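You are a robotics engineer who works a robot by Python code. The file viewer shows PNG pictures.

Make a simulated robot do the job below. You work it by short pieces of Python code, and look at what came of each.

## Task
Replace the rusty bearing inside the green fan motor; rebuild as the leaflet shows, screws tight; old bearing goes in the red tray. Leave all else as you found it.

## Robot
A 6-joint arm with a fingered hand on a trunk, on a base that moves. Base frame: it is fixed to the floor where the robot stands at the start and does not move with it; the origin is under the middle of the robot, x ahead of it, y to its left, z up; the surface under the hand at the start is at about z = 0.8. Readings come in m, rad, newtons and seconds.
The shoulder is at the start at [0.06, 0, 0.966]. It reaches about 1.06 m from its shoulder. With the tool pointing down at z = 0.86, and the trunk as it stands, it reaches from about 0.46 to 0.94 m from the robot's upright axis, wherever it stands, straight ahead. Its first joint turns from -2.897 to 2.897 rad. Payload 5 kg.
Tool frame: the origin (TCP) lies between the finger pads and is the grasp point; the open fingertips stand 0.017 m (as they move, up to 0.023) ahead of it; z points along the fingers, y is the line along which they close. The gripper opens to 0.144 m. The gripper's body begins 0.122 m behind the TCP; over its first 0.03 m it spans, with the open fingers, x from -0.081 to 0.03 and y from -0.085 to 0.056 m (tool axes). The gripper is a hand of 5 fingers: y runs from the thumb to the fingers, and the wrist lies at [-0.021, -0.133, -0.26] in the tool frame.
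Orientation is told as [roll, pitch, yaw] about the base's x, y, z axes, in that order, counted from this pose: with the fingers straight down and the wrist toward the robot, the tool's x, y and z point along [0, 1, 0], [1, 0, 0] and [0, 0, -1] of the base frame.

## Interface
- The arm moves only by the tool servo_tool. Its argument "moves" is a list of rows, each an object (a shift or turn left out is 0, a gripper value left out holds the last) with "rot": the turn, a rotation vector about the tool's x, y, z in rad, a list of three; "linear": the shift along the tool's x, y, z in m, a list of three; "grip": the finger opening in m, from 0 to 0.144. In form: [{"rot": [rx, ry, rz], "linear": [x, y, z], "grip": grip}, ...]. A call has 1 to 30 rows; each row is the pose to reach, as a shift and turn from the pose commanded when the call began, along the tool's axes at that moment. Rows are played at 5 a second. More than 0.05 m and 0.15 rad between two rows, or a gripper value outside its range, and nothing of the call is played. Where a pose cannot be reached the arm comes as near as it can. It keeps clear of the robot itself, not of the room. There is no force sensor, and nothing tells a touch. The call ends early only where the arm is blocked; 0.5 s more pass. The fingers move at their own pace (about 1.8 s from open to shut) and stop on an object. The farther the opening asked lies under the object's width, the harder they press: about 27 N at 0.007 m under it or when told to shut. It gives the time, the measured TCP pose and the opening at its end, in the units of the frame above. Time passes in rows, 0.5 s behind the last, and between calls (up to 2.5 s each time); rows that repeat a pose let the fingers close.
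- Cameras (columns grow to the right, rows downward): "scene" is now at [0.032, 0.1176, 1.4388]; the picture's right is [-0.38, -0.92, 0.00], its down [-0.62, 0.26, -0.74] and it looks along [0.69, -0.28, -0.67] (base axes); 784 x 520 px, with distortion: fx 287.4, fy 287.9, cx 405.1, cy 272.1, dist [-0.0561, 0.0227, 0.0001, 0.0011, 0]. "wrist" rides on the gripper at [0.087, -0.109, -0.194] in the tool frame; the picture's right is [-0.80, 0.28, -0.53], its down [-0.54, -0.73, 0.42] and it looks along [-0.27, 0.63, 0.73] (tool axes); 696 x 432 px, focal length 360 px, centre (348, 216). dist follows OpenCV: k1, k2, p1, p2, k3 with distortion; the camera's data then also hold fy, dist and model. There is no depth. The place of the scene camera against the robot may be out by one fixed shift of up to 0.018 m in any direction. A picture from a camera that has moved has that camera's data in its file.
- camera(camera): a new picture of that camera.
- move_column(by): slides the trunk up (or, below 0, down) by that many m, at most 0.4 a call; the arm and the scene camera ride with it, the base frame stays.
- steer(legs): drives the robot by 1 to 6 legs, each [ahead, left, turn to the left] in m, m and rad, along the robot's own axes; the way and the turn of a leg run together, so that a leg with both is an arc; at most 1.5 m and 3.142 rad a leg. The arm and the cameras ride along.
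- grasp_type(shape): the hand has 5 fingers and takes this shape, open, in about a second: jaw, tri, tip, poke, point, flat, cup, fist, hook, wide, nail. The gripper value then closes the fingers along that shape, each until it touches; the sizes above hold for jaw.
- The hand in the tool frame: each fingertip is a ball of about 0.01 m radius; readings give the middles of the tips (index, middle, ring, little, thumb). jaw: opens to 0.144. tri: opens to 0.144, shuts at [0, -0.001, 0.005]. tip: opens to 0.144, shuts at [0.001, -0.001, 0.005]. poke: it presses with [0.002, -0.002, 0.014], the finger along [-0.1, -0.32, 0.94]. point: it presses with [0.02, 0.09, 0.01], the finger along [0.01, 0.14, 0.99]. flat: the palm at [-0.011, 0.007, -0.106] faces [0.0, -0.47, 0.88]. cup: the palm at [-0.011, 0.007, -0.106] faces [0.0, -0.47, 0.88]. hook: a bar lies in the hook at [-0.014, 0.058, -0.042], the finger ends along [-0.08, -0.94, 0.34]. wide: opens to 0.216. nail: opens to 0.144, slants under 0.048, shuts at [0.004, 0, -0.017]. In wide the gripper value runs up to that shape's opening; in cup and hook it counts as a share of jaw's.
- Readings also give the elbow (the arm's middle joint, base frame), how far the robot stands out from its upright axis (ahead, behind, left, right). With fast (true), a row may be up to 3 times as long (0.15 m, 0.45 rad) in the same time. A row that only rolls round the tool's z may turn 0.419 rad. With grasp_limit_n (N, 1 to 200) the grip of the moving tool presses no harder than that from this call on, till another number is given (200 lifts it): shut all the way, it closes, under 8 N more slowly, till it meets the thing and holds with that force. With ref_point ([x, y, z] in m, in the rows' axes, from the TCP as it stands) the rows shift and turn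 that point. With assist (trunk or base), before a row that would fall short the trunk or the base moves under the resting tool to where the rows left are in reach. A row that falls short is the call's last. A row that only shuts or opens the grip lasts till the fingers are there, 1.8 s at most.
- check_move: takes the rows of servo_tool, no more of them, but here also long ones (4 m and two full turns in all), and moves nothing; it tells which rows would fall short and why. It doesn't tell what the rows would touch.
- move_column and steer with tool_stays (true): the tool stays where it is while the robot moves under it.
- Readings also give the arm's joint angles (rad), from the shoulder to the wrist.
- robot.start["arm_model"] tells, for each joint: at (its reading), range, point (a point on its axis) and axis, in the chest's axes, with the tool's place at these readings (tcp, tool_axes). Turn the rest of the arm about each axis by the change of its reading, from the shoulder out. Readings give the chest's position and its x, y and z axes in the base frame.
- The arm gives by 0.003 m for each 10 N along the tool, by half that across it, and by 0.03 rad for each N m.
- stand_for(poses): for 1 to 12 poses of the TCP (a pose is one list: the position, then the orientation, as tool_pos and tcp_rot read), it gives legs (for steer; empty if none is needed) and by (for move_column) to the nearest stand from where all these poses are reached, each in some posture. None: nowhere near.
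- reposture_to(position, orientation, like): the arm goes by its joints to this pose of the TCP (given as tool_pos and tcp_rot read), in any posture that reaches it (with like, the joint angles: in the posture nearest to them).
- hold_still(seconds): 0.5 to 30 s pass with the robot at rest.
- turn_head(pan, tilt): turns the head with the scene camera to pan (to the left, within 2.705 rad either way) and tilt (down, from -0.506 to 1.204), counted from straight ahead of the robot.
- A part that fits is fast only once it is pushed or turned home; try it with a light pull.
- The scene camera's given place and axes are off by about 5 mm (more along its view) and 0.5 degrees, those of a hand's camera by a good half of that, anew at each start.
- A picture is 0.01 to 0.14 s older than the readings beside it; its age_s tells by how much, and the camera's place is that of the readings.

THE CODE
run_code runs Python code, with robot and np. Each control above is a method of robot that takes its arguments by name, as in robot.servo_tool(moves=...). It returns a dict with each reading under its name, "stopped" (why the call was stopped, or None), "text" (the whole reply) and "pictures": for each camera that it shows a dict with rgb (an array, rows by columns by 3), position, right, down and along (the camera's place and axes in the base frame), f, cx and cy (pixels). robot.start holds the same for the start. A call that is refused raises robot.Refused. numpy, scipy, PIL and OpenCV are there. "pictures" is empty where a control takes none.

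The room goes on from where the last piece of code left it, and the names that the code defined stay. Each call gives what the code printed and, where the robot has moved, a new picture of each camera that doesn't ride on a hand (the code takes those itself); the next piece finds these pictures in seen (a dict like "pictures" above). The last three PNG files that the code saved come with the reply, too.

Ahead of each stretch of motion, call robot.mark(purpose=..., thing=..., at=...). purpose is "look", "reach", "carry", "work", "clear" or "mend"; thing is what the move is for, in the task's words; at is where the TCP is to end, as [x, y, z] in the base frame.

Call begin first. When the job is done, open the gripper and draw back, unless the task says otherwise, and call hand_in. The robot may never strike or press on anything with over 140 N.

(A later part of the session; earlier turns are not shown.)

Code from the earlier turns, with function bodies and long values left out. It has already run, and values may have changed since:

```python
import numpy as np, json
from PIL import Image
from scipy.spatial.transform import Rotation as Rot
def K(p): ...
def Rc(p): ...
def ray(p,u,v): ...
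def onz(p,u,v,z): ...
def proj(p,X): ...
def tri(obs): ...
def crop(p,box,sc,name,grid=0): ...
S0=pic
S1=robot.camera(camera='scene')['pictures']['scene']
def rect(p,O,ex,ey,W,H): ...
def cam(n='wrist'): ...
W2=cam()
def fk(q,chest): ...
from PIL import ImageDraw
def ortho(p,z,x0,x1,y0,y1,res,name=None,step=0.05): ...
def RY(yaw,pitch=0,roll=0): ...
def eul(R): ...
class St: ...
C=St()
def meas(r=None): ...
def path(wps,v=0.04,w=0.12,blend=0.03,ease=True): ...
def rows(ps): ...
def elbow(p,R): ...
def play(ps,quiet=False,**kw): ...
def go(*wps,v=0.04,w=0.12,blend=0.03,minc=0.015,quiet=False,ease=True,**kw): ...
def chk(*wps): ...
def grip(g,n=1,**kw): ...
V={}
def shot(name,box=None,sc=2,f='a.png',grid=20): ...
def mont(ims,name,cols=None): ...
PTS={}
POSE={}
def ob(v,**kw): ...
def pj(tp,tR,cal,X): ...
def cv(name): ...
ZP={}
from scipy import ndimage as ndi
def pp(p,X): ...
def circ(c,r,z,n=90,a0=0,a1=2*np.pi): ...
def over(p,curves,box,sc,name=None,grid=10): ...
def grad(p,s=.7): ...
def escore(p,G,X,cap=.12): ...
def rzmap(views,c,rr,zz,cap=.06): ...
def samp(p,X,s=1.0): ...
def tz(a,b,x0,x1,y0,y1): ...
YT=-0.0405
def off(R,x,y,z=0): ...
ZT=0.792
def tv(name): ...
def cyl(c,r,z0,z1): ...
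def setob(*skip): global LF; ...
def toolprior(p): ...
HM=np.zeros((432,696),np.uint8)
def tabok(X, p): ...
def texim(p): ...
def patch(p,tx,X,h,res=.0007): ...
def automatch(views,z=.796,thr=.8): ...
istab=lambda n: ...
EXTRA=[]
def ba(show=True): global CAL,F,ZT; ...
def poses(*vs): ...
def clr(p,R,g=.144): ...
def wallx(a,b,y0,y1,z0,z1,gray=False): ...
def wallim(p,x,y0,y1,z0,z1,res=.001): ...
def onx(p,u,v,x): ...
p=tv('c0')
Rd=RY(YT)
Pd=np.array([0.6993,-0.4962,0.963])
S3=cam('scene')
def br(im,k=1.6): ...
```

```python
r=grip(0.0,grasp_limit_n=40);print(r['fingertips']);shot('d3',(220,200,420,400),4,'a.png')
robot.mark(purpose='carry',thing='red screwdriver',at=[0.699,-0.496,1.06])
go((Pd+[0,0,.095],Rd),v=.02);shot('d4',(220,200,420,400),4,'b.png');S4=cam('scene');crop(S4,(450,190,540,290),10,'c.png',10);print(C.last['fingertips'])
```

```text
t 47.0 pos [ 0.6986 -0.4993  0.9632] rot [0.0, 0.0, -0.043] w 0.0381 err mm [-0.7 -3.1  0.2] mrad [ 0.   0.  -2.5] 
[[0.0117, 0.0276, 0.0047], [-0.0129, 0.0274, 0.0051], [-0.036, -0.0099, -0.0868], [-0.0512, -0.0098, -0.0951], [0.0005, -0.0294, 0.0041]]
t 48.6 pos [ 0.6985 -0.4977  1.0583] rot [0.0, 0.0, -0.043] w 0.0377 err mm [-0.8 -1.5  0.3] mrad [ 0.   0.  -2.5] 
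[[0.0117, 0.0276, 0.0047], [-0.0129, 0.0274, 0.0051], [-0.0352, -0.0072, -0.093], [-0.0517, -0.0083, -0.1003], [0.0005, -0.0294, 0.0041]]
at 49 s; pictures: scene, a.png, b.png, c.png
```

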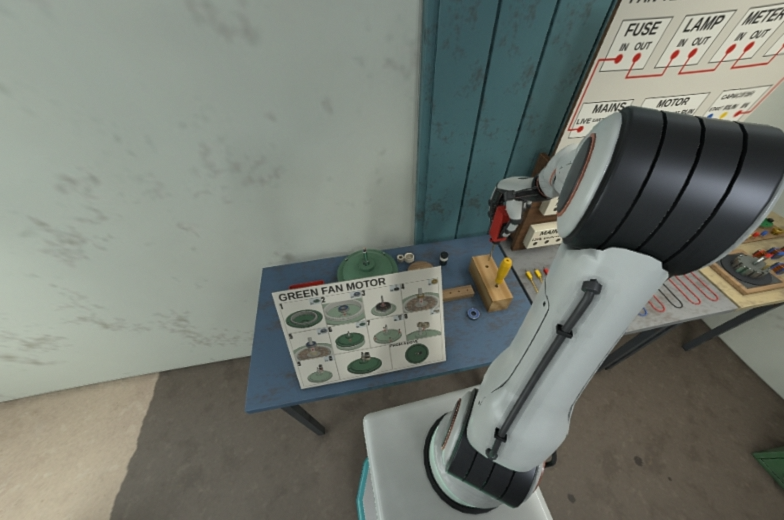

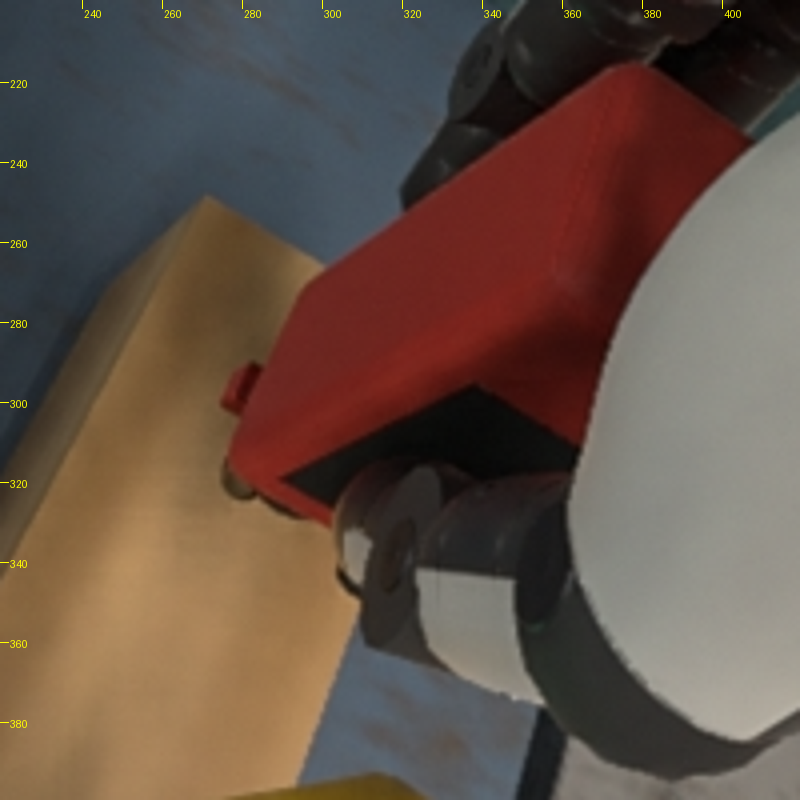

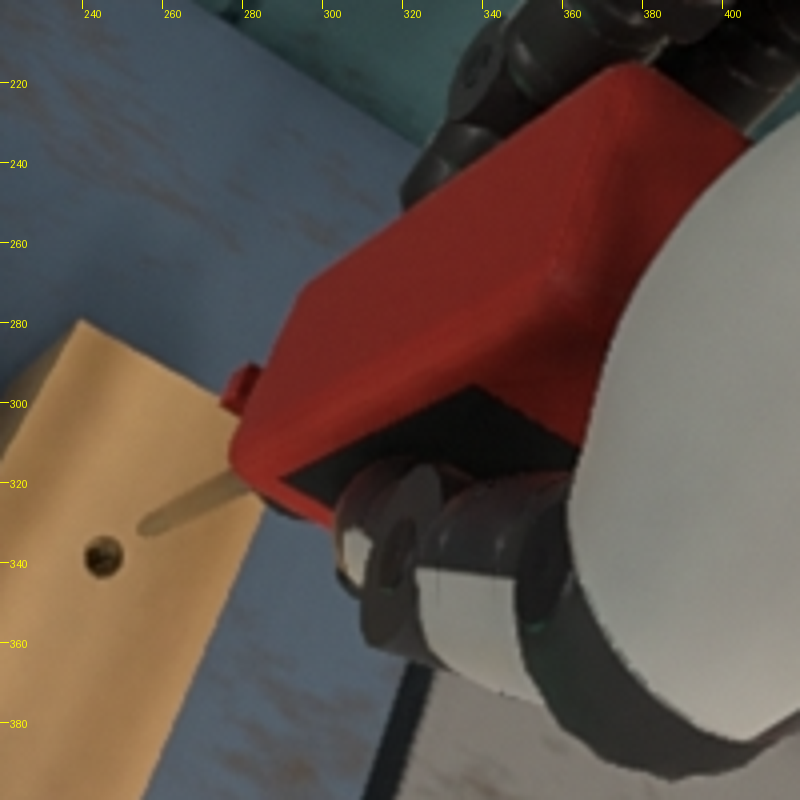

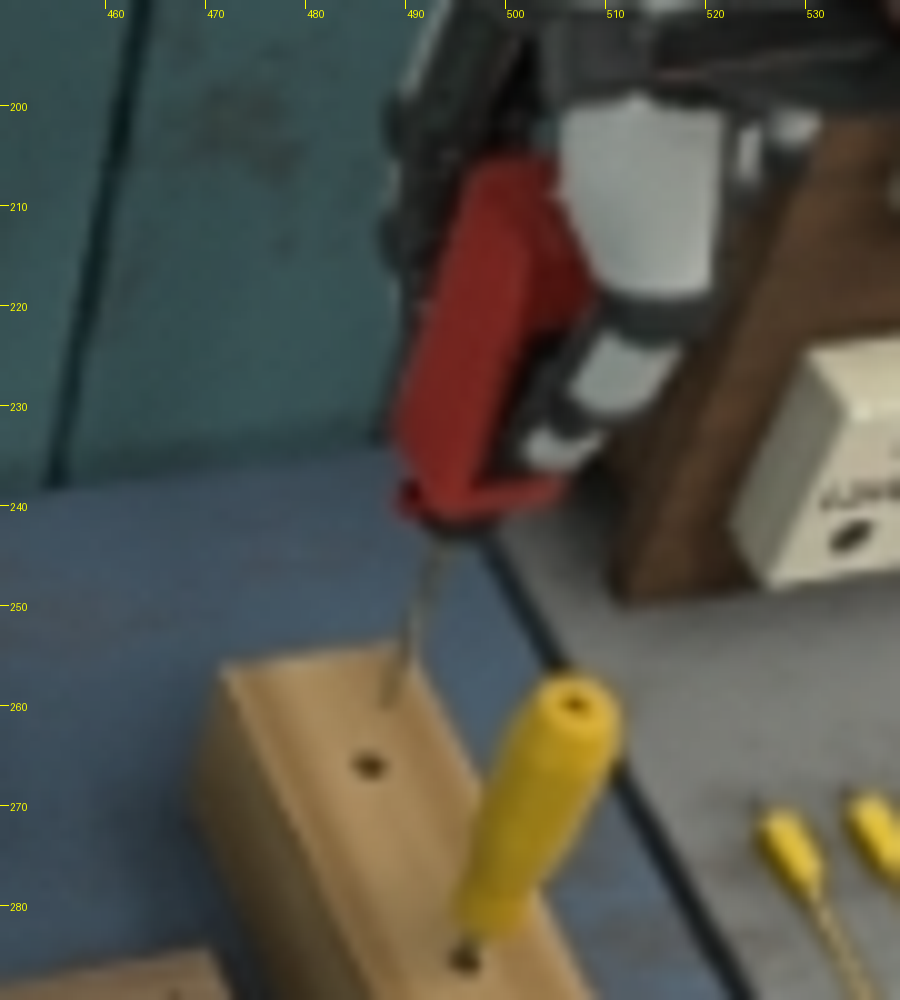

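```python
ob('d4',redhole=(244.9,338.3,.4),blk=(239.7,279))
ZP.pop('redhole');EXTRA.append(lambda P,zt:(P['redhole'][2]-P['blk'][2])/.0003)
ob('d3',blk=(271.3,248.2))
automatch(['W1','W2','m1','m2','c0','c2','c3','c5','c6','h0','h4','h9','d0','d1','d2','d3','d4'],ZT)
ba(['red','redhole','blk']);poses('d2','d3','d4')
def intool(v,X): return POSE[v][1].T@(np.array(X)-POSE[v][0])
A=intool('d2',PTS['red']);B=intool('d2',PTS['redhole']);print(A,B)
ax=lambda z:A+(B-A)*(z-A[2])/(B[2]-A[2])
p=tv('d4')
over(p,[np.array([ax(z) for z in np.arange(.1,.185,.005)]),circ(ax(.155),.003,.155,20),circ(ax(.16),.003,.16,20)],(235,305,295,350),20,'a.png',5)
# scene: tip relative to the hole
sh=np.array([486.4,266.0])-proj(S4,PTS['redhole']);print(sh)
for z in(.15,.155,.16,.165,.17): print(z,proj(S4,POSE['d4'][0]+POSE['d4'][1]@ax(z))+sh,pp(p,ax(z)))
br(crop(S4,(476,245,502,272),30,None,2)).save('b.png')
```

```text
45 Counter({'d4': 21, 'd0': 21, 'd1': 20, 'd2': 19, 'd3': 19, 'h0': 17, 'h4': 17, 'W2': 17, 'm2': 15, 'c2': 14, 'c0': 12, 'c6': 12, 'c3': 11, 'c5': 11, 'm1': 11})
cal [-1.8 -1.3 -1.4  0.4 -0.8 -1. ] sd [0.8 1.  1.3 1.4 1.5 1.3] F 360.5 1.0 ZT 0.7993 0.0011 chi2 359.2 dof 482
blk [ 0.7531 -0.4643  0.8685] [1.4 0.9 2.5] []
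red [ 0.6992 -0.499   1.0237] [1.5 1.3 2.6] []
redhole [ 0.6991 -0.4968  0.8685] [1.2 1.  2.5] []
d2 fit-cmd [-1.1 -2.4  0.5] [ 2.1  1.6 -0.8] meas-cmd [-0.6 -3.1  0.5]
d3 fit-cmd [-1.3 -2.4  0.1] [ 0.6  0.  -0.5] meas-cmd [-0.7 -3.1  0.2]
d4 fit-cmd [-1.2 -1.  -0. ] [ 0.8 -0.5 -1.6] meas-cmd [-0.8 -1.5  0.3]
[-0.0003  0.0009 -0.0603] [0.0016 0.001  0.0949]
[0.2423 1.7168]
0.15 [488.4219 258.5127] [256.6899 330.0121]
0.155 [488.0706 259.497 ] [254.829  330.9617]
0.16 [487.722  260.4735] [253.0066 331.8916]
0.165 [487.3761 261.4422] [251.2215 332.8024]
0.17 [487.0328 262.4033] [249.4727 333.6947]
at 49 s; pictures: a.png, b.png
```

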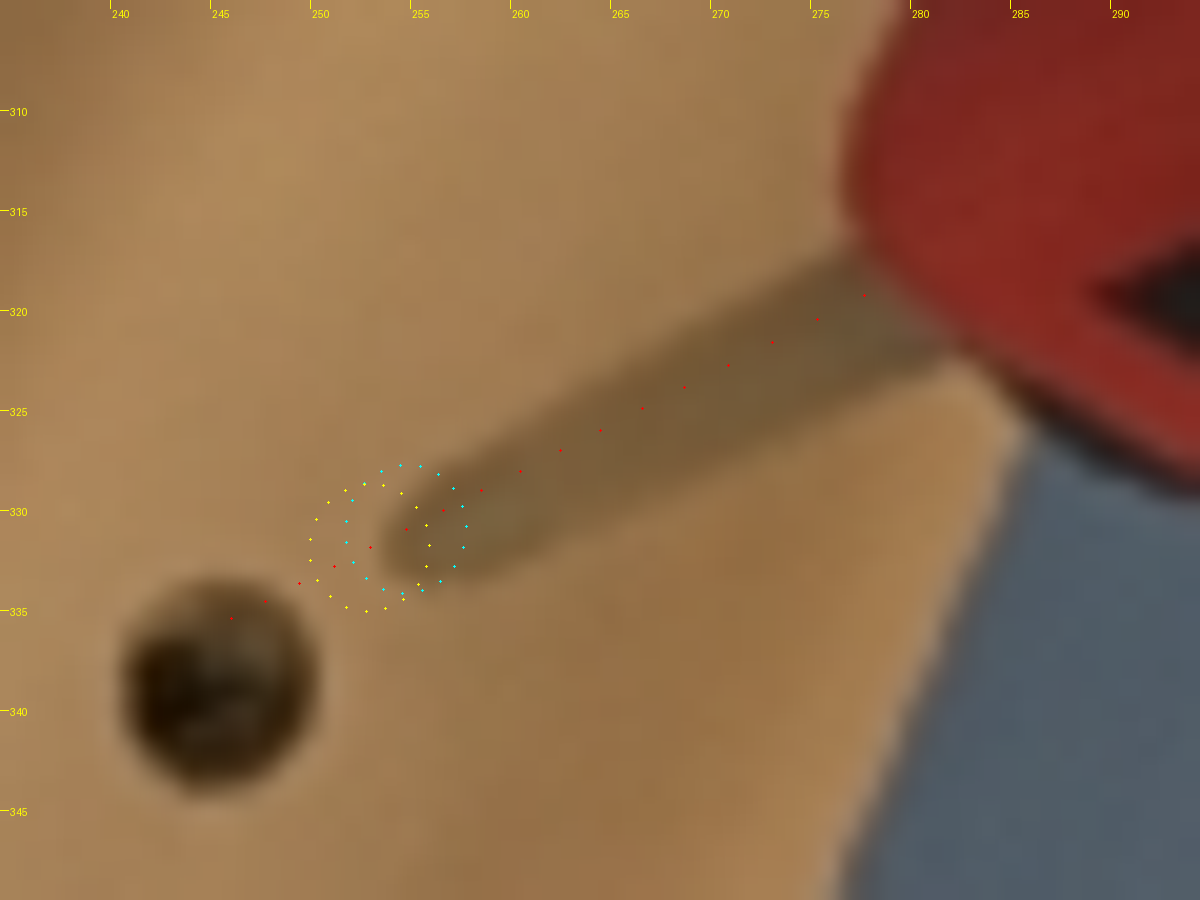

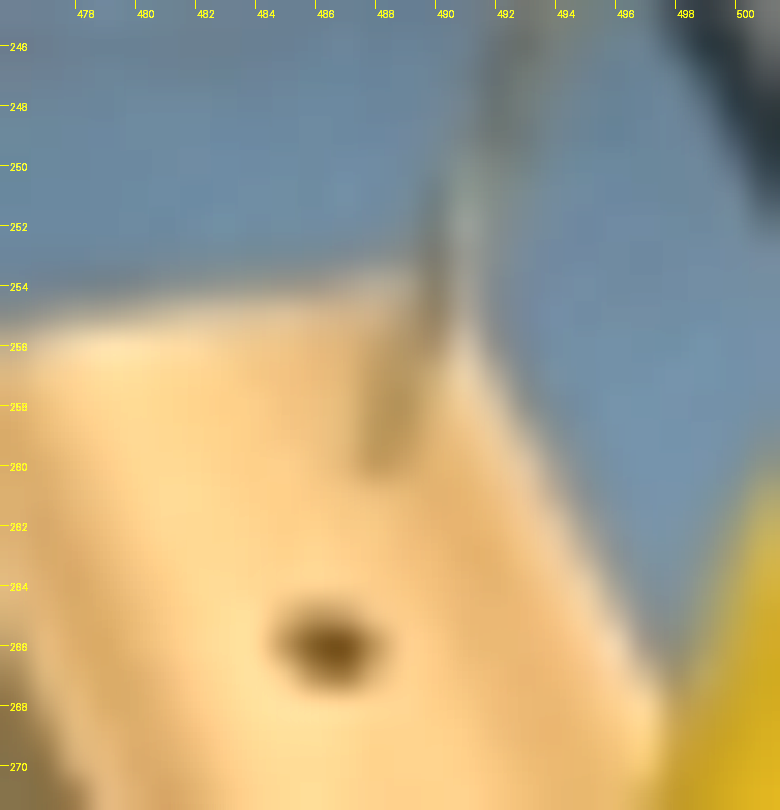

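```python
TIPpx=np.array([253.8,332.3]);TIPz=.158
def tipT(): return onz(tv('d4'),*TIPpx,TIPz)
TIP=tipT();DD=(TIP-A)/np.linalg.norm(TIP-A);print(TIP,DD)
def Rdrv(yaw):
    R=RY(yaw);d=R@DD;axv=np.cross(d,[0,0,-1]);return Rot.from_rotvec(axv).as_matrix()@R
def at(X,yaw,dz=0):
    R=Rdrv(yaw);return (np.array(X)+[0,0,dz]-R@TIP,R)
setob('red','shaft')
S=PTS['sNR'].copy()
robot.mark(purpose='reach',thing='near right screw',at=at(S,0)[0].tolist())
wp=[at([0.715,-0.3,0.9],0),at(S,0,.04),at(S,0,.008)]
chk(*wp);go(*wp)
def tipview(name,X,f='a.png',box=(225,305,290,355),sc=16):
    shot(name,f=None);p=cv(name);t=p['tp']+p['tR']@TIP
    print('tip',t,'tip-target mm',((t-X)*1000).round(1),'pred px',pp(p,X).round(1))
    im=br(over(p,[X,t],box,sc,None,5),1.4)
    if f: im.save(f)
    return im
tipview('s1a',S);
```

```text
[0.002  0.0005 0.158 ] [ 0.0104 -0.0019  0.9999]
clear 0.068 every row is in reach
fingertips at the last pose, as now bent (base frame): [[0.757, -0.151, 1.005], [0.757, -0.176, 1.005], [0.722, -0.197, 1.103], [0.721, -0.214, 1.11], [0.7, -0.163, 1.006]]
t 51.3 pos [ 0.727  -0.1618  1.01  ] rot [-0.013, 0.006, -0.004] w 0.0374 err mm [-2.2  0.2  1.4] mrad [-2.6  7.9 -4. ] 
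tip [ 0.7264 -0.1613  0.8523] tip-target mm [-3.5  0.3  9.7] pred px [252.2 330.9]
at 51 s; pictures: scene, a.png
```

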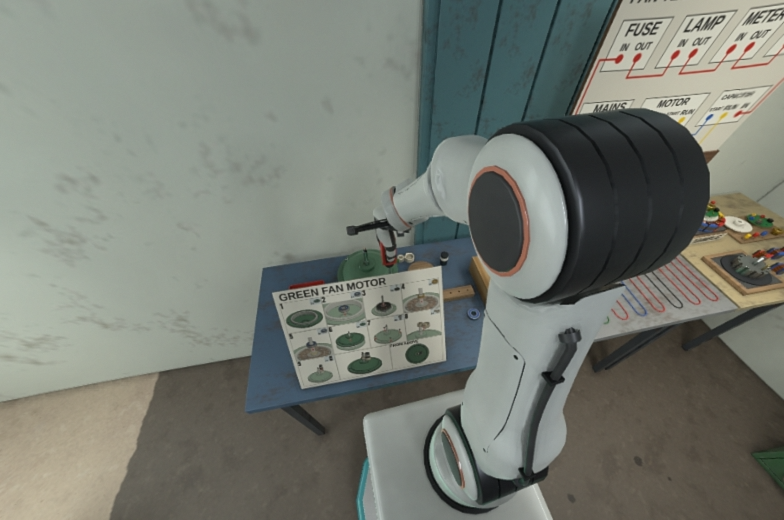

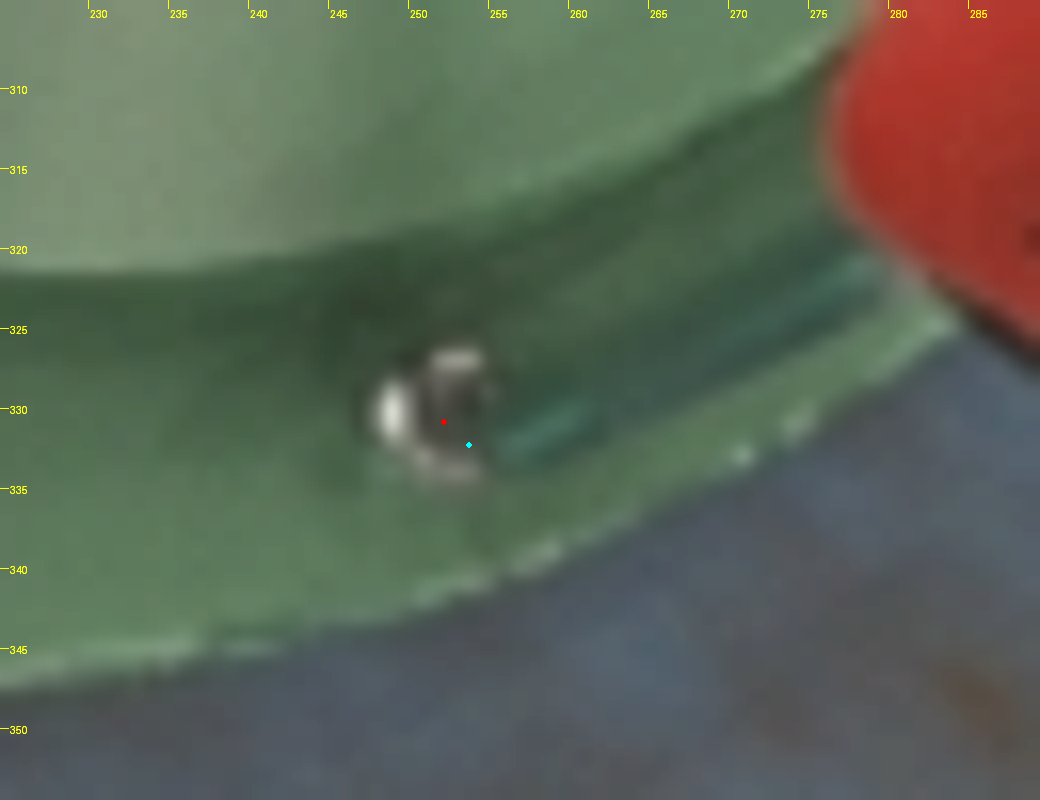

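```python
def tipnow(name): p=cv(name);return p['tp']+p['tR']@TIP
def nudge(d,v=.004,**kw): return go((C.p+np.array(d),C.R),v=v,ease=False,**kw)
e=S-tipnow('s1a')+[0.0002,0.0002,0]
go((C.p+[e[0],e[1],-.003],C.R),(C.p+[e[0],e[1],e[2]+.002],C.R),v=.004,blend=0,ease=False)
a=tipview('s1b',S,None)
mont([a],'a.png')
```

```text
t 52.5 pos [ 0.7313 -0.1624  1.0016] rot [-0.013, 0.004, -0.002] w 0.0374 err mm [-1.6 -0.3  0.6] mrad [-2.6  5.9 -2. ] 
tip [ 0.7313 -0.1617  0.8441] tip-target mm [ 1.3 -0.   1.5] pred px [252.6 333.8]
at 52 s; pictures: scene, a.png
```

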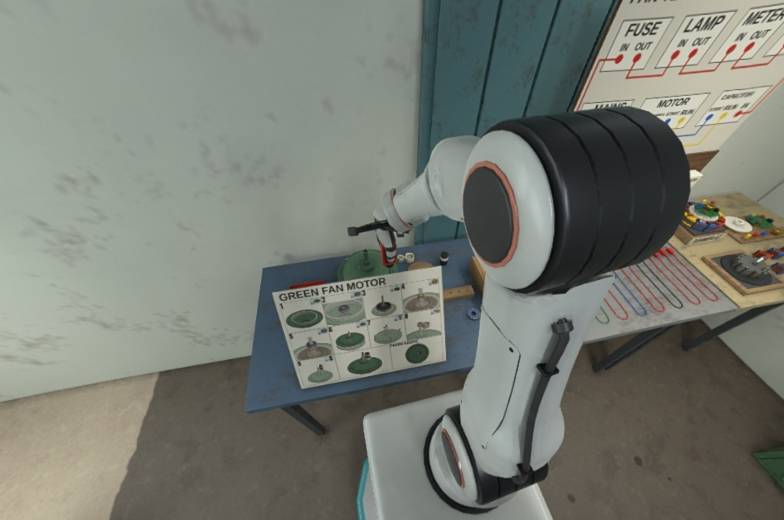

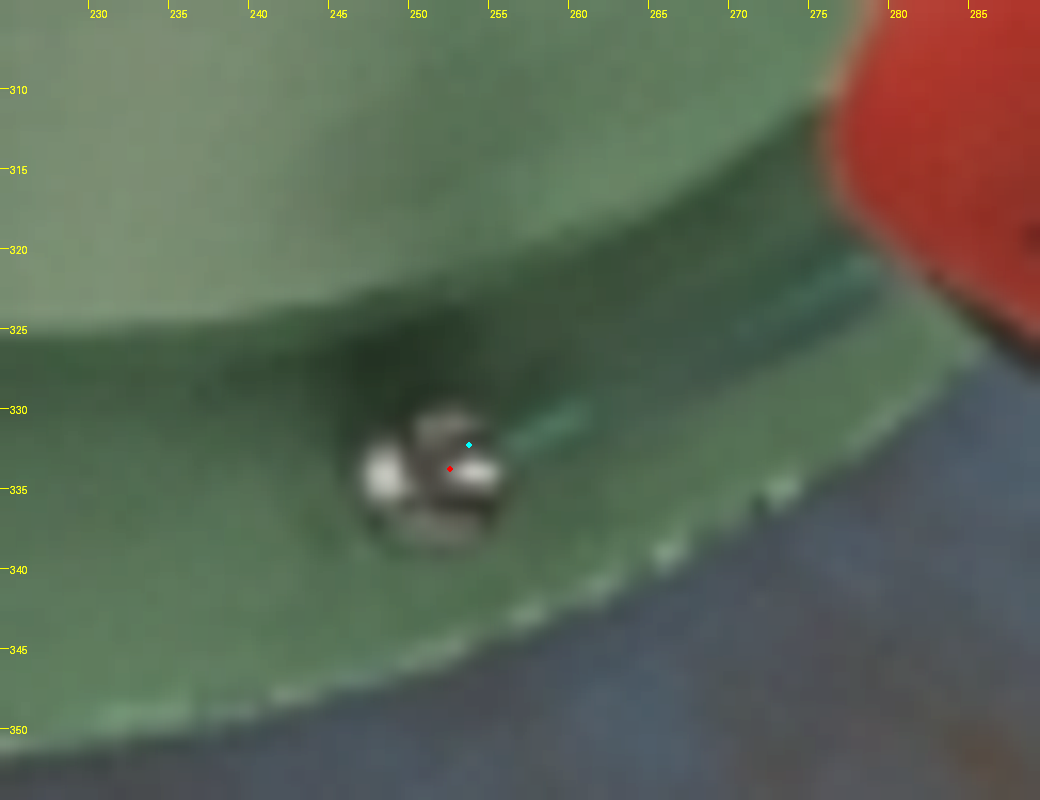

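```python
robot.mark(purpose='work',thing='near right screw',at=at(S,0,-.003)[0].tolist())
p0=C.p.copy()
play([(p0+[-.0015,0.0002,0],C.R,0.),(p0+[-.0015,0.0002,-.002],C.R,0.),(p0+[-.0015,0.0002,-.004],C.R,0.),(p0+[-.0015,0.0002,-.006],C.R,0.)])
a=tipview('s1c',S,None,(225,280,305,355),11);print(C.last['text'])
mont([a],'a.png')
```

```text
t 53.5 pos [ 0.7304 -0.1622  0.9987] rot [-0.011, 0.004, -0.004] w 0.0364 err mm [-1.  -0.3  3.7] mrad [-0.6  5.9 -4. ] 
tip [ 0.7301 -0.1613  0.84  ] tip-target mm [ 0.2  0.4 -2.6] pred px [255.  332.2]
t: 53.5
tool_pos: [0.7304, -0.1622, 0.9987]
tcp_rot: [-0.011, 0.004, -0.004]
gripper_width: 0.0364
shape: tri
fingertips: [[0.0117, 0.0276, 0.0047], [-0.0129, 0.0274, 0.0051], [-0.0358, -0.0065, -0.093], [-0.0532, -0.0074, -0.1003], [0.0005, -0.0294, 0.0041]]
joint angles: [-0.049, 0.155, 0.0, 2.182, -0.286, 0.192, 0.222]
elbow: [0.2733, -0.1951, 1.5156]
joints allow a turn about the tool's z of: [0.0, 0.0]
trunk travel left (down, up): [-0.582, 0.008]
robot x, y, heading: [0.1212, -0.199, -0.003]
stands out: [0.692, 0.319, 0.319, 0.319]
chest position: [0.1236, -0.1997, 1.1717]
chest axes: [[1.0, -0.0016, -0.0007], [0.0016, 1.0, -0.0005], [0.0007, 0.0005, 1.0]]
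head pan, tilt: [-0.248, 0.901]
at 53 s; pictures: scene, a.png
```

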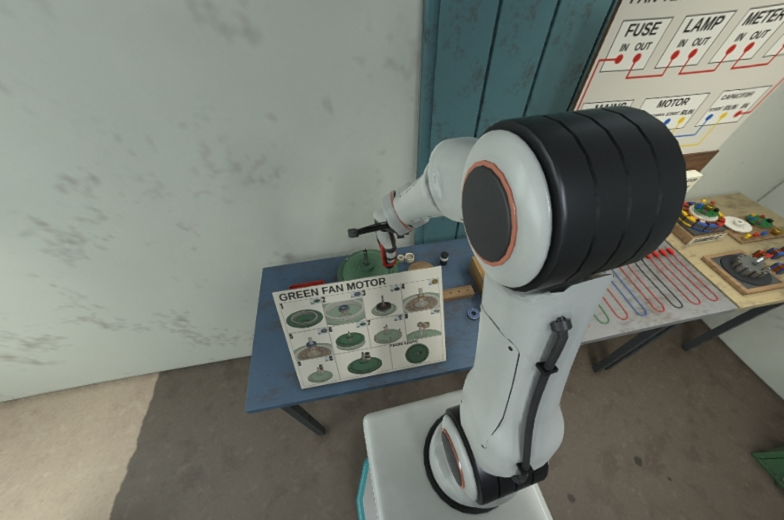

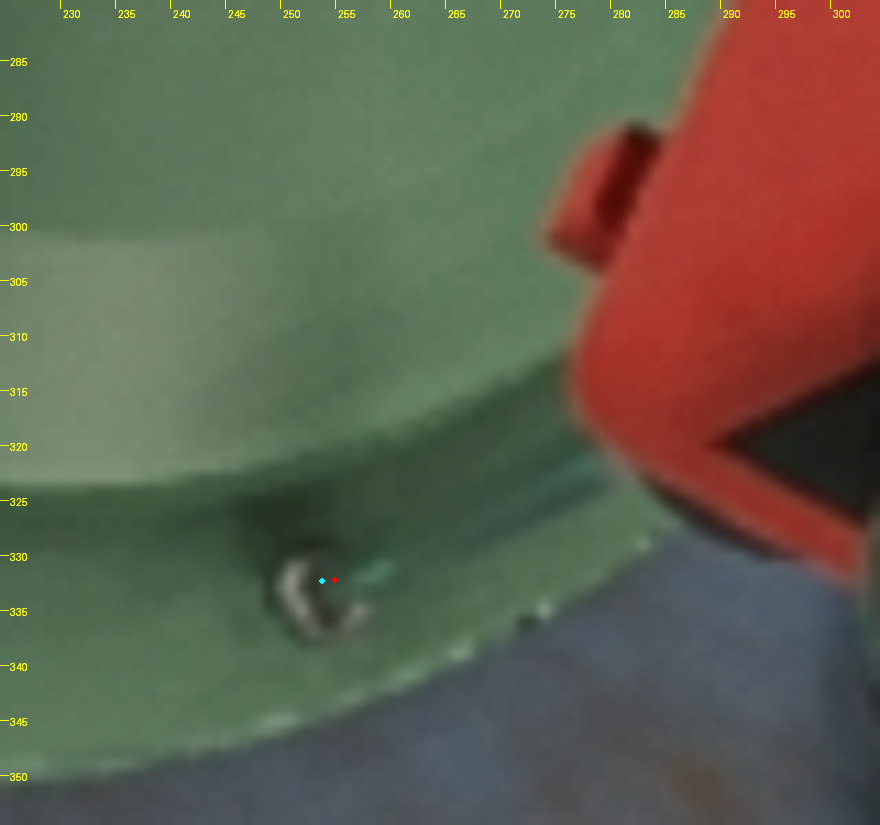

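```python
def hold(s=.5):
    r=robot.hold_still(seconds=s);C.last=r;mp,mR=meas(r)
    print('t',r['t'],'pos',mp,'rot',r['tcp_rot'],'w',r['gripper_width'],'err mm',((mp-C.p)*1000).round(1),'mrad',(Rot.from_matrix(mR@C.R.T).as_rotvec()*1000).round(1));return r
hold(1.0)
b=tipview('s1d',S,None,(225,280,305,355),11)
mont([a,b],'a.png')
```

```text
t 54.5 pos [ 0.7304 -0.162   0.9989] rot [-0.011, 0.004, -0.004] w 0.0364 err mm [-1.  -0.1  3.9] mrad [-0.6  5.9 -4. ]
tip [ 0.7301 -0.1611  0.8402] tip-target mm [ 0.1  0.6 -2.4] pred px [255.1 332.3]
at 55 s; pictures: scene, a.png
```

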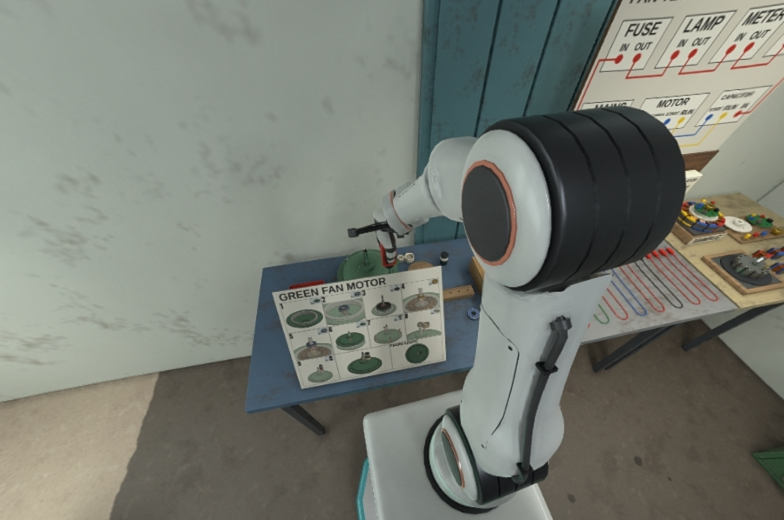

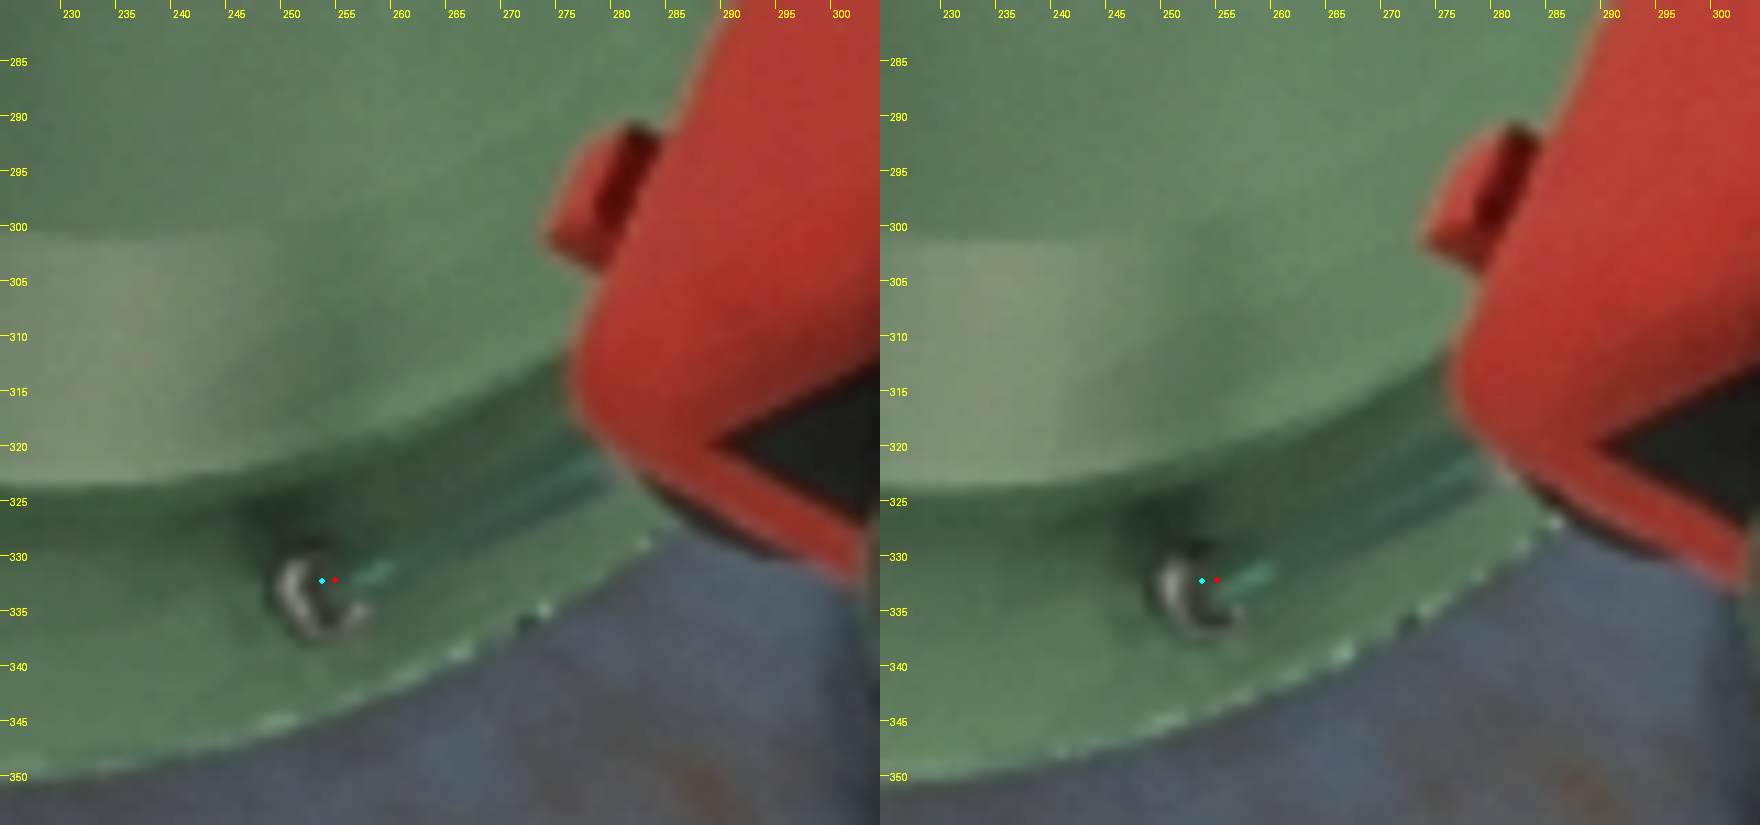

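```python
def twist(da,n=2,dz=0,stay=0):
    t=C.p+C.R@TIP;ps=[]
    for k in range(1,n+1):
        R=Rot.from_rotvec([0,0,da*k/n]).as_matrix()@C.R;ps.append((t+[0,0,dz*k/n]-R@TIP,R,C.g))
    return ps+[ps[-1]]*stay
ps=twist(.25,3);print(robot.check_move(moves=rows(ps))['text'])
r=play(ps);print(r['joint angles'])
a=tipview('s1e',S,None,(225,280,305,355),11)
hold(.7)
b=tipview('s1f',S,None,(225,280,305,355),11)
mont([a,b],'a.png')
```

```text
every row is in reach
fingertips at the last pose, as now bent (base frame): [[0.755, -0.144, 0.991], [0.762, -0.168, 0.991], [0.734, -0.198, 1.089], [0.736, -0.215, 1.097], [0.703, -0.17, 0.992]]
t 58.2 pos [ 0.7325 -0.1623  1.0011] rot [-0.011, 0.004, 0.248] w 0.0368 err mm [ 1.  -0.3  6.1] mrad [-2.   5.6 -2. ] 
[0.028, 0.175, 0.0, 2.152, 0.632, 0.283, -0.993]
tip [ 0.7318 -0.1629  0.8432] tip-target mm [ 1.9 -1.2  0.6] pred px [251.4 333.1]
t 59.1 pos [ 0.7325 -0.1624  1.0016] rot [-0.01, 0.002, 0.247] w 0.0368 err mm [ 1.  -0.4  6.6] mrad [-0.6  3.9 -3. ]
tip [ 0.7318 -0.1625  0.8431] tip-target mm [ 1.9 -0.8  0.5] pred px [251.7 333.4]
at 59 s; pictures: scene, a.png
```

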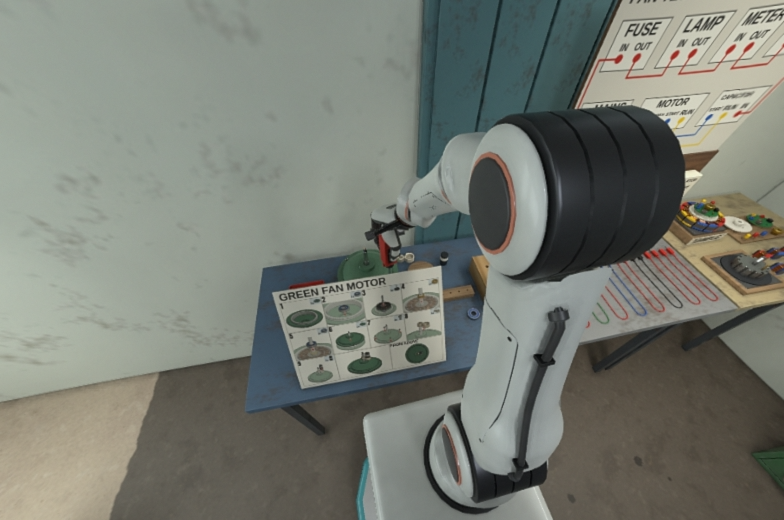

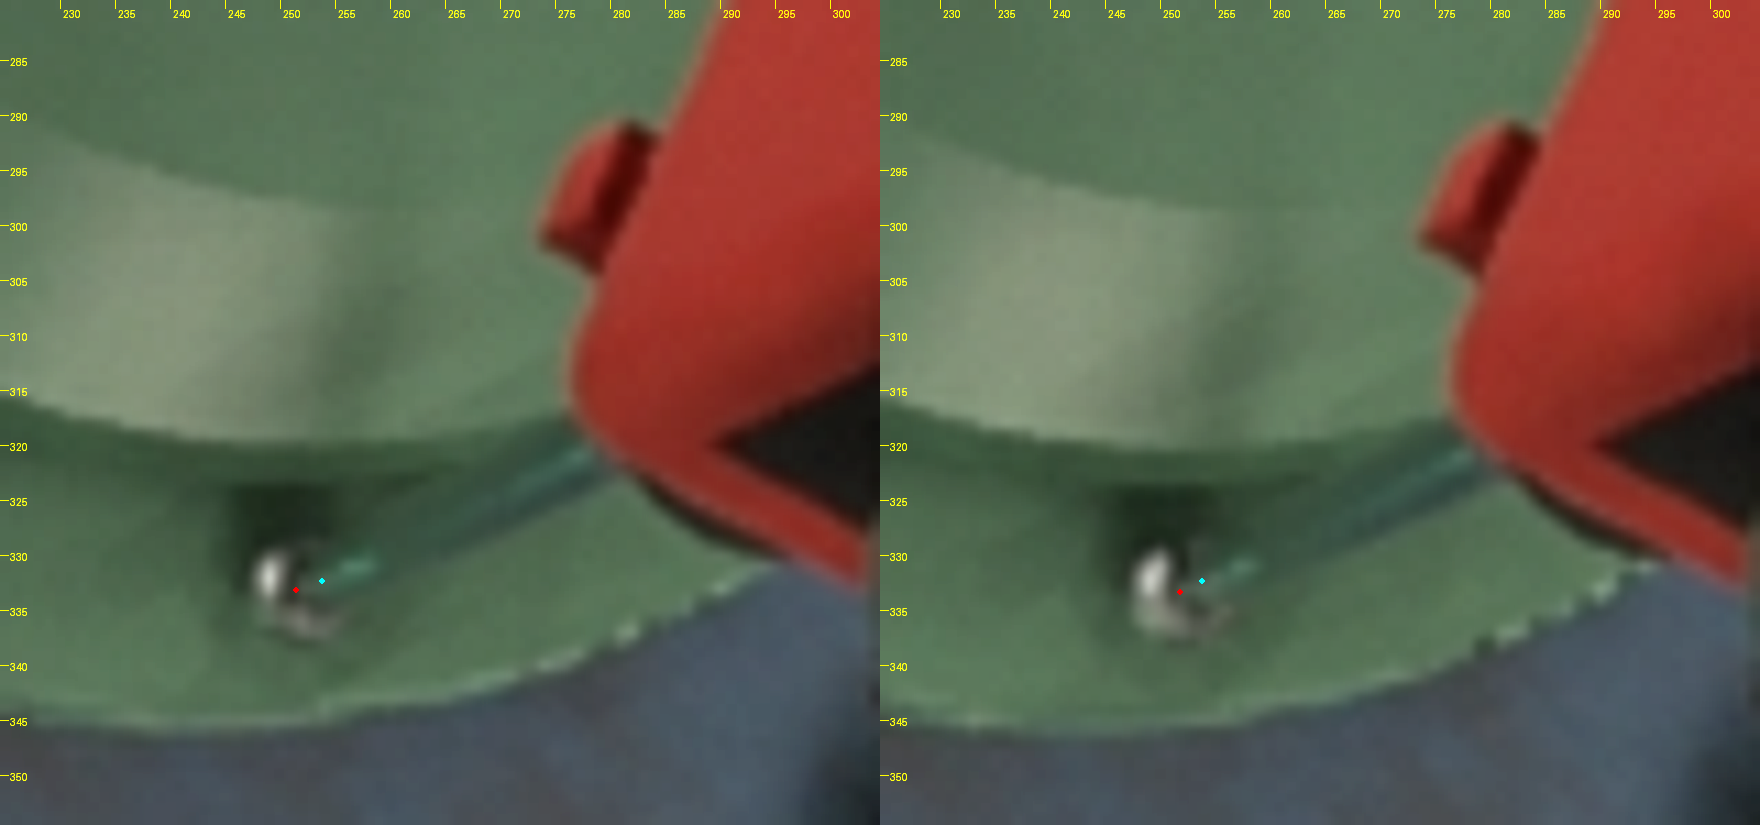

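```python
def follow(sign=1,press=.004,nmax=14,dt=5,rate=.0005):
    zs=[meas()[0][2]];ts=[C.last['t']]
    for i in range(nmax):
        z=meas()[0][2];tgt=z-press+sign*rate
        ps=[(np.r_[C.p[:2],C.p[2]+(tgt-C.p[2])*min(1,(k+1)/dt)],C.R,C.g) for k in range(dt)]
        r=play(ps,quiet=True);zs.append(r['tool_pos'][2]);ts.append(r['t'])
        print(r['t'],r['tool_pos'],r['tcp_rot'],'press',round((zs[-1]-C.p[2])*1000,1))
        if len(zs)>2 and sign*(zs[-1]-zs[-3])<.0004: break
follow(nmax=8)
a=tipview('s1g',S,None,(225,280,305,355),11);mont([a],'a.png')
```

```text
62.8 [0.733, -0.1624, 1.0017] [-0.011, 0.002, 0.249] press 3.6
63.9 [0.7333, -0.162, 1.0017] [-0.013, 0.002, 0.249] press 3.5
tip [ 0.7322 -0.1615  0.8432] tip-target mm [2.2 0.1 0.6] pred px [252.2 334.3]
at 64 s; pictures: scene, a.png
```

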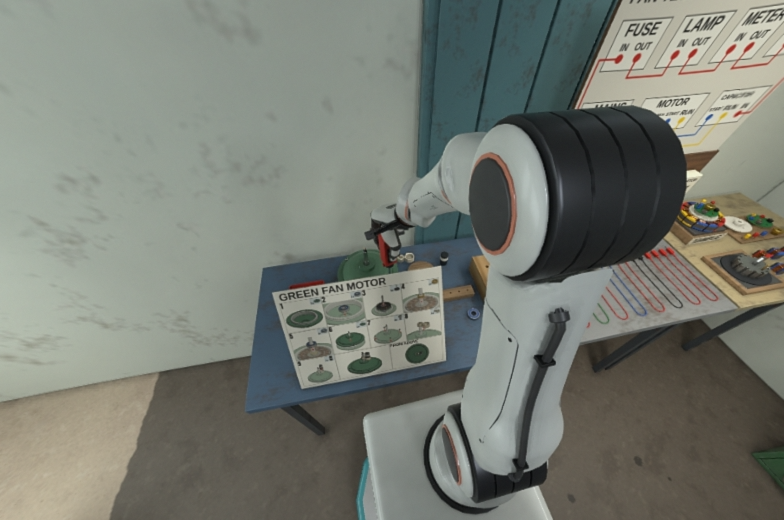

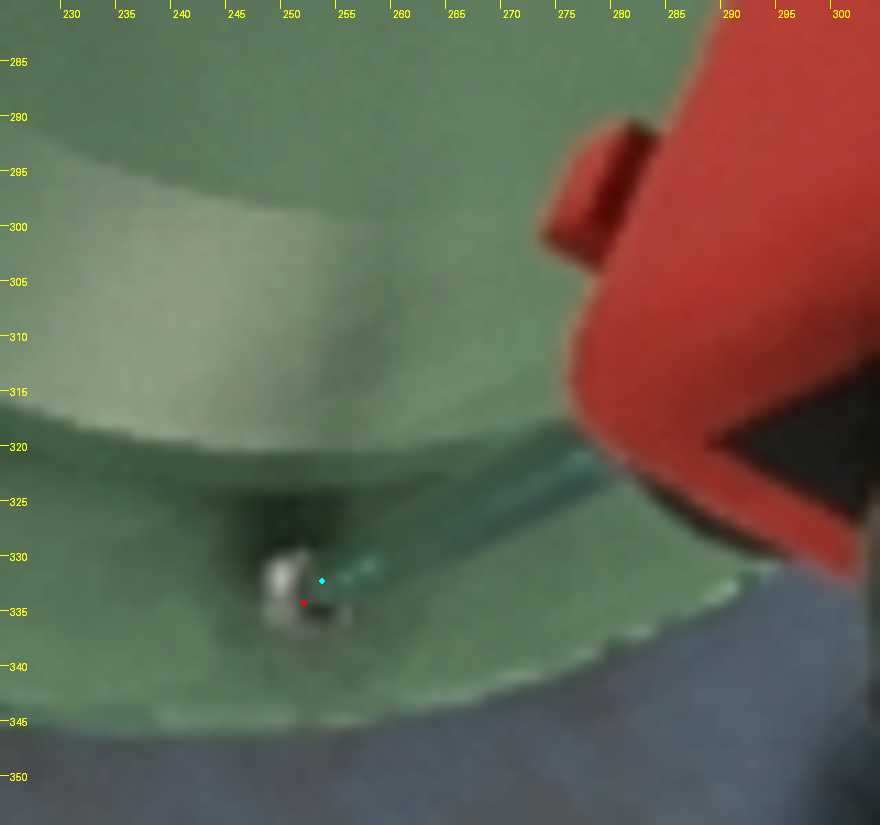

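```python
robot.mark(purpose='carry',thing='near right screw',at=at(PTS['h1'],.25)[0].tolist())
p0=C.p.copy()
play([(p0+[-.001,0,.003],C.R,0.)]+[(p0+[-.0015,0,z],C.R,0.) for z in(.006,.010,.015,.022,.03)])
a=tipview('s1h',S,None,(225,300,290,355),16);mont([a],'a.png')
S5=cam('scene');br(crop(S5,(365,235,410,280),20,None,5)).save('b.png')
```

```text
t 65.8 pos [ 0.7285 -0.1633  1.0287] rot [-0.013, 0.002, 0.249] w 0.0357 err mm [-1.5 -1.3  0.5] mrad [-3.5  3.1 -1. ] 
tip [ 0.7288 -0.1625  0.8711] tip-target mm [-1.2 -0.8 28.5] pred px [244.2 335.8]
at 66 s; pictures: scene, a.png, b.png
```

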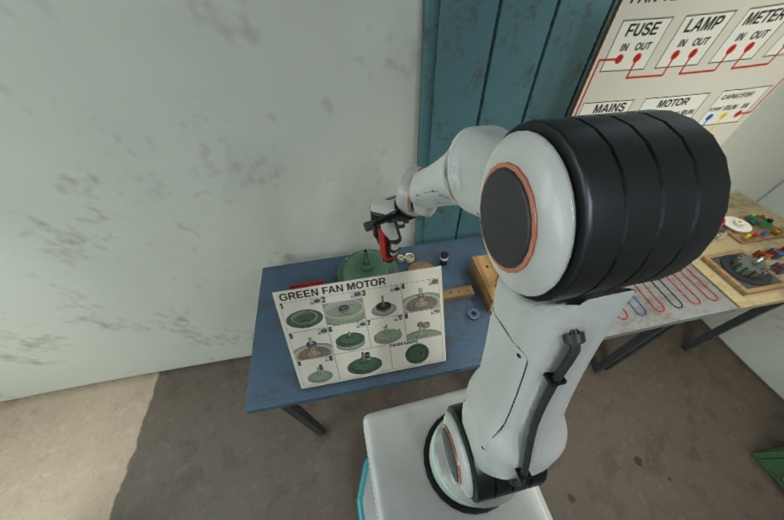

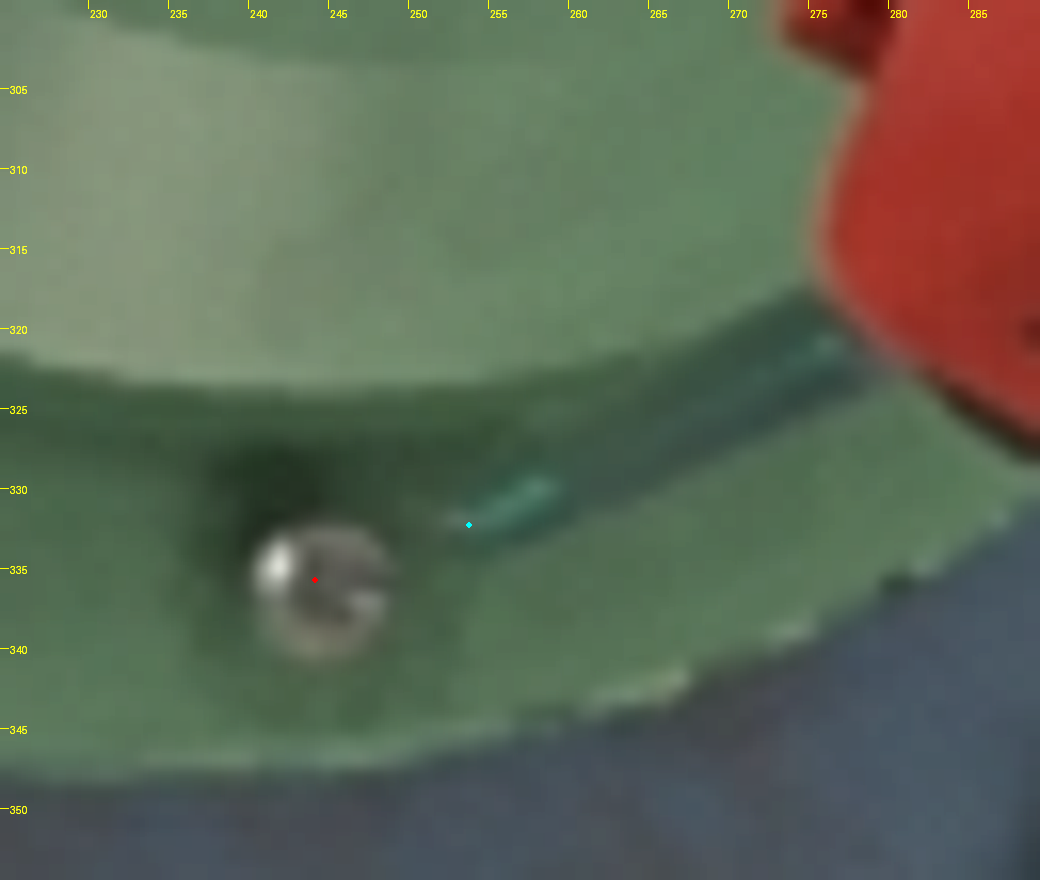

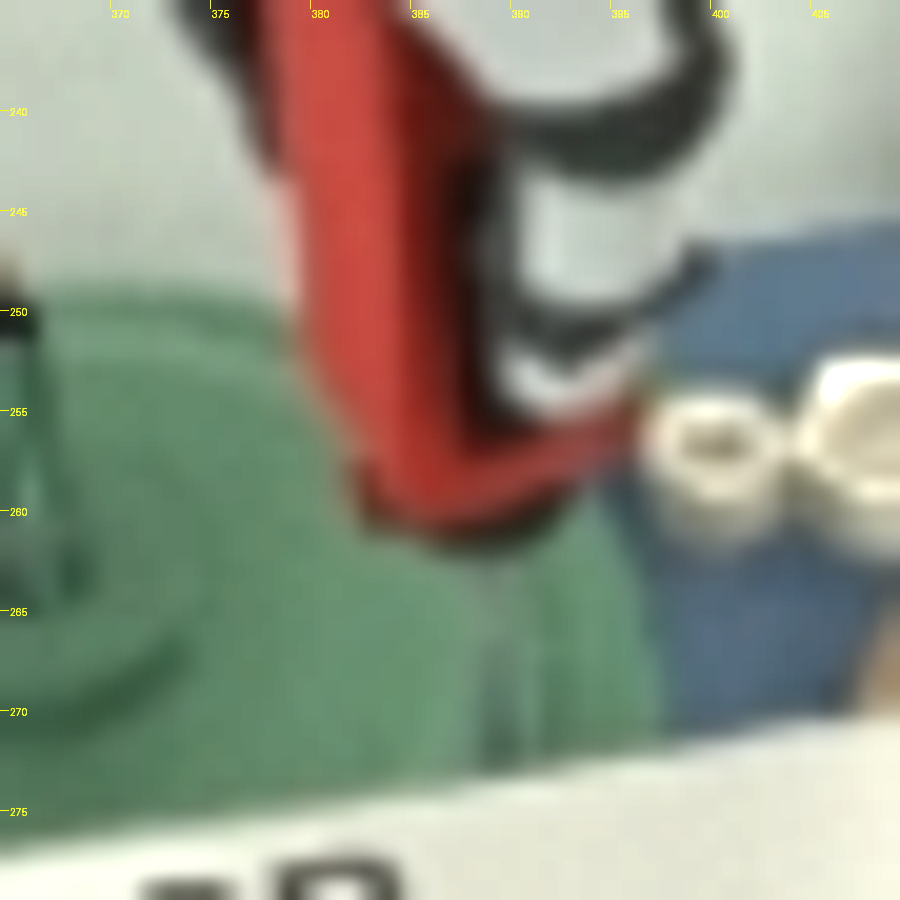

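```python
def fitcirc(name,circles,dof=(0,1),rng=.003,vis=None):
    """shift of the camera that puts known circles on their edges"""
    from scipy.optimize import minimize
    p=cv(name);G=grad(p,.8);Xs=[circ(c,r,z,240) for c,r,z in circles]
    ms=[]
    for X in Xs:
        uv=pp(p,X);u=np.clip(uv.round().astype(int),0,[695,431]);ms.append((uv[:,0]>3)&(uv[:,0]<692)&(uv[:,1]>3)&(uv[:,1]<428)&(HM[u[:,1],u[:,0]]==0))
    def sc(d):
        D=np.zeros(3);D[list(dof)]=d*.001;s=0
        for X,m in zip(Xs,ms):
            uv=pp(p,X-D);t=np.gradient(uv,axis=0);n=np.stack([t[:,1],-t[:,0]],1);n/=np.linalg.norm(n,axis=1,keepdims=True);e=0
            for k in range(3): e=e+(ndi.map_coordinates(G[0][k],[uv[:,1],uv[:,0]],order=3,prefilter=False)*n[:,0]+ndi.map_coordinates(G[1][k],[uv[:,1],uv[:,0]],order=3,prefilter=False)*n[:,1])**2
            s+=np.tanh(np.sqrt(e/3)/.08)[m].sum()
        return -s
    o=minimize(sc,np.zeros(len(dof)),method='Nelder-Mead',options=dict(initial_simplex=np.vstack([np.zeros(len(dof)),np.eye(len(dof))*.7]),xatol=.02,fatol=.01))
    D=np.zeros(3);D[list(dof)]=o.x*.001;return D
AX=np.mean([PTS[k] for k in('sFL','sFR','sNL','sNR')],0)[:2];print(AX)
M=rzmap(['W2','m1','m2','h5','h9','h4'],AX,np.arange(.06,.115,.0002),np.arange(.825,.87,.0004))
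MC=[(AX,.108,.837),(AX,.0864,.849)]
ims=[]
for v in('s1a','s1b','s1c','s1f','s1g','s1h'):
    D=fitcirc(v,MC);p=cv(v);p['position']=p['position']+D;print(v,(D*1000).round(2))
    im=br(ortho(p,S[2],S[0]-.015,S[0]+.015,S[1]-.015,S[1]+.015,.00006,None,0));d=ImageDraw.Draw(im);d.ellipse([250-79,250-79,250+79,250+79],outline=(255,0,0));d.text((5,5),v);ims.append(im)
mont(ims,'a.png',3)
for v in ('s1a','s1h'): print(v,ray(cv(v),250,333))
```

```text
[ 0.8013 -0.0959]
[(0.0862, 0.8486, 0.75), (0.1074, 0.837, 0.64), (0.0894, 0.8434, 0.49), (0.0904, 0.8498, 0.45), (0.0882, 0.8666, 0.4), (0.068, 0.8602, 0.37), (0.0922, 0.8618, 0.35), (0.1002, 0.8498, 0.31), (0.0998, 0.8542, 0.31), (0.086, 0.829, 0.3), (0.0968, 0.8566, 0.3), (0.0874, 0.8262, 0.3), (0.0968, 0.8506, 0.29), (0.0996, 0.8254, 0.27)]
s1a [-0.95  0.05  0.  ]
s1b [ 0.31 -0.09  0.  ]
s1c [0.89 0.16 0.  ]
s1f [-0.61  0.4   0.  ]
s1g [-0.59 -0.27  0.  ]
s1h [0.41 0.23 0.  ]
s1a [ 0.2831 -0.2231 -0.9328]
s1h [ 0.3315 -0.1447 -0.9323]
at 66 s; pictures: a.png
```

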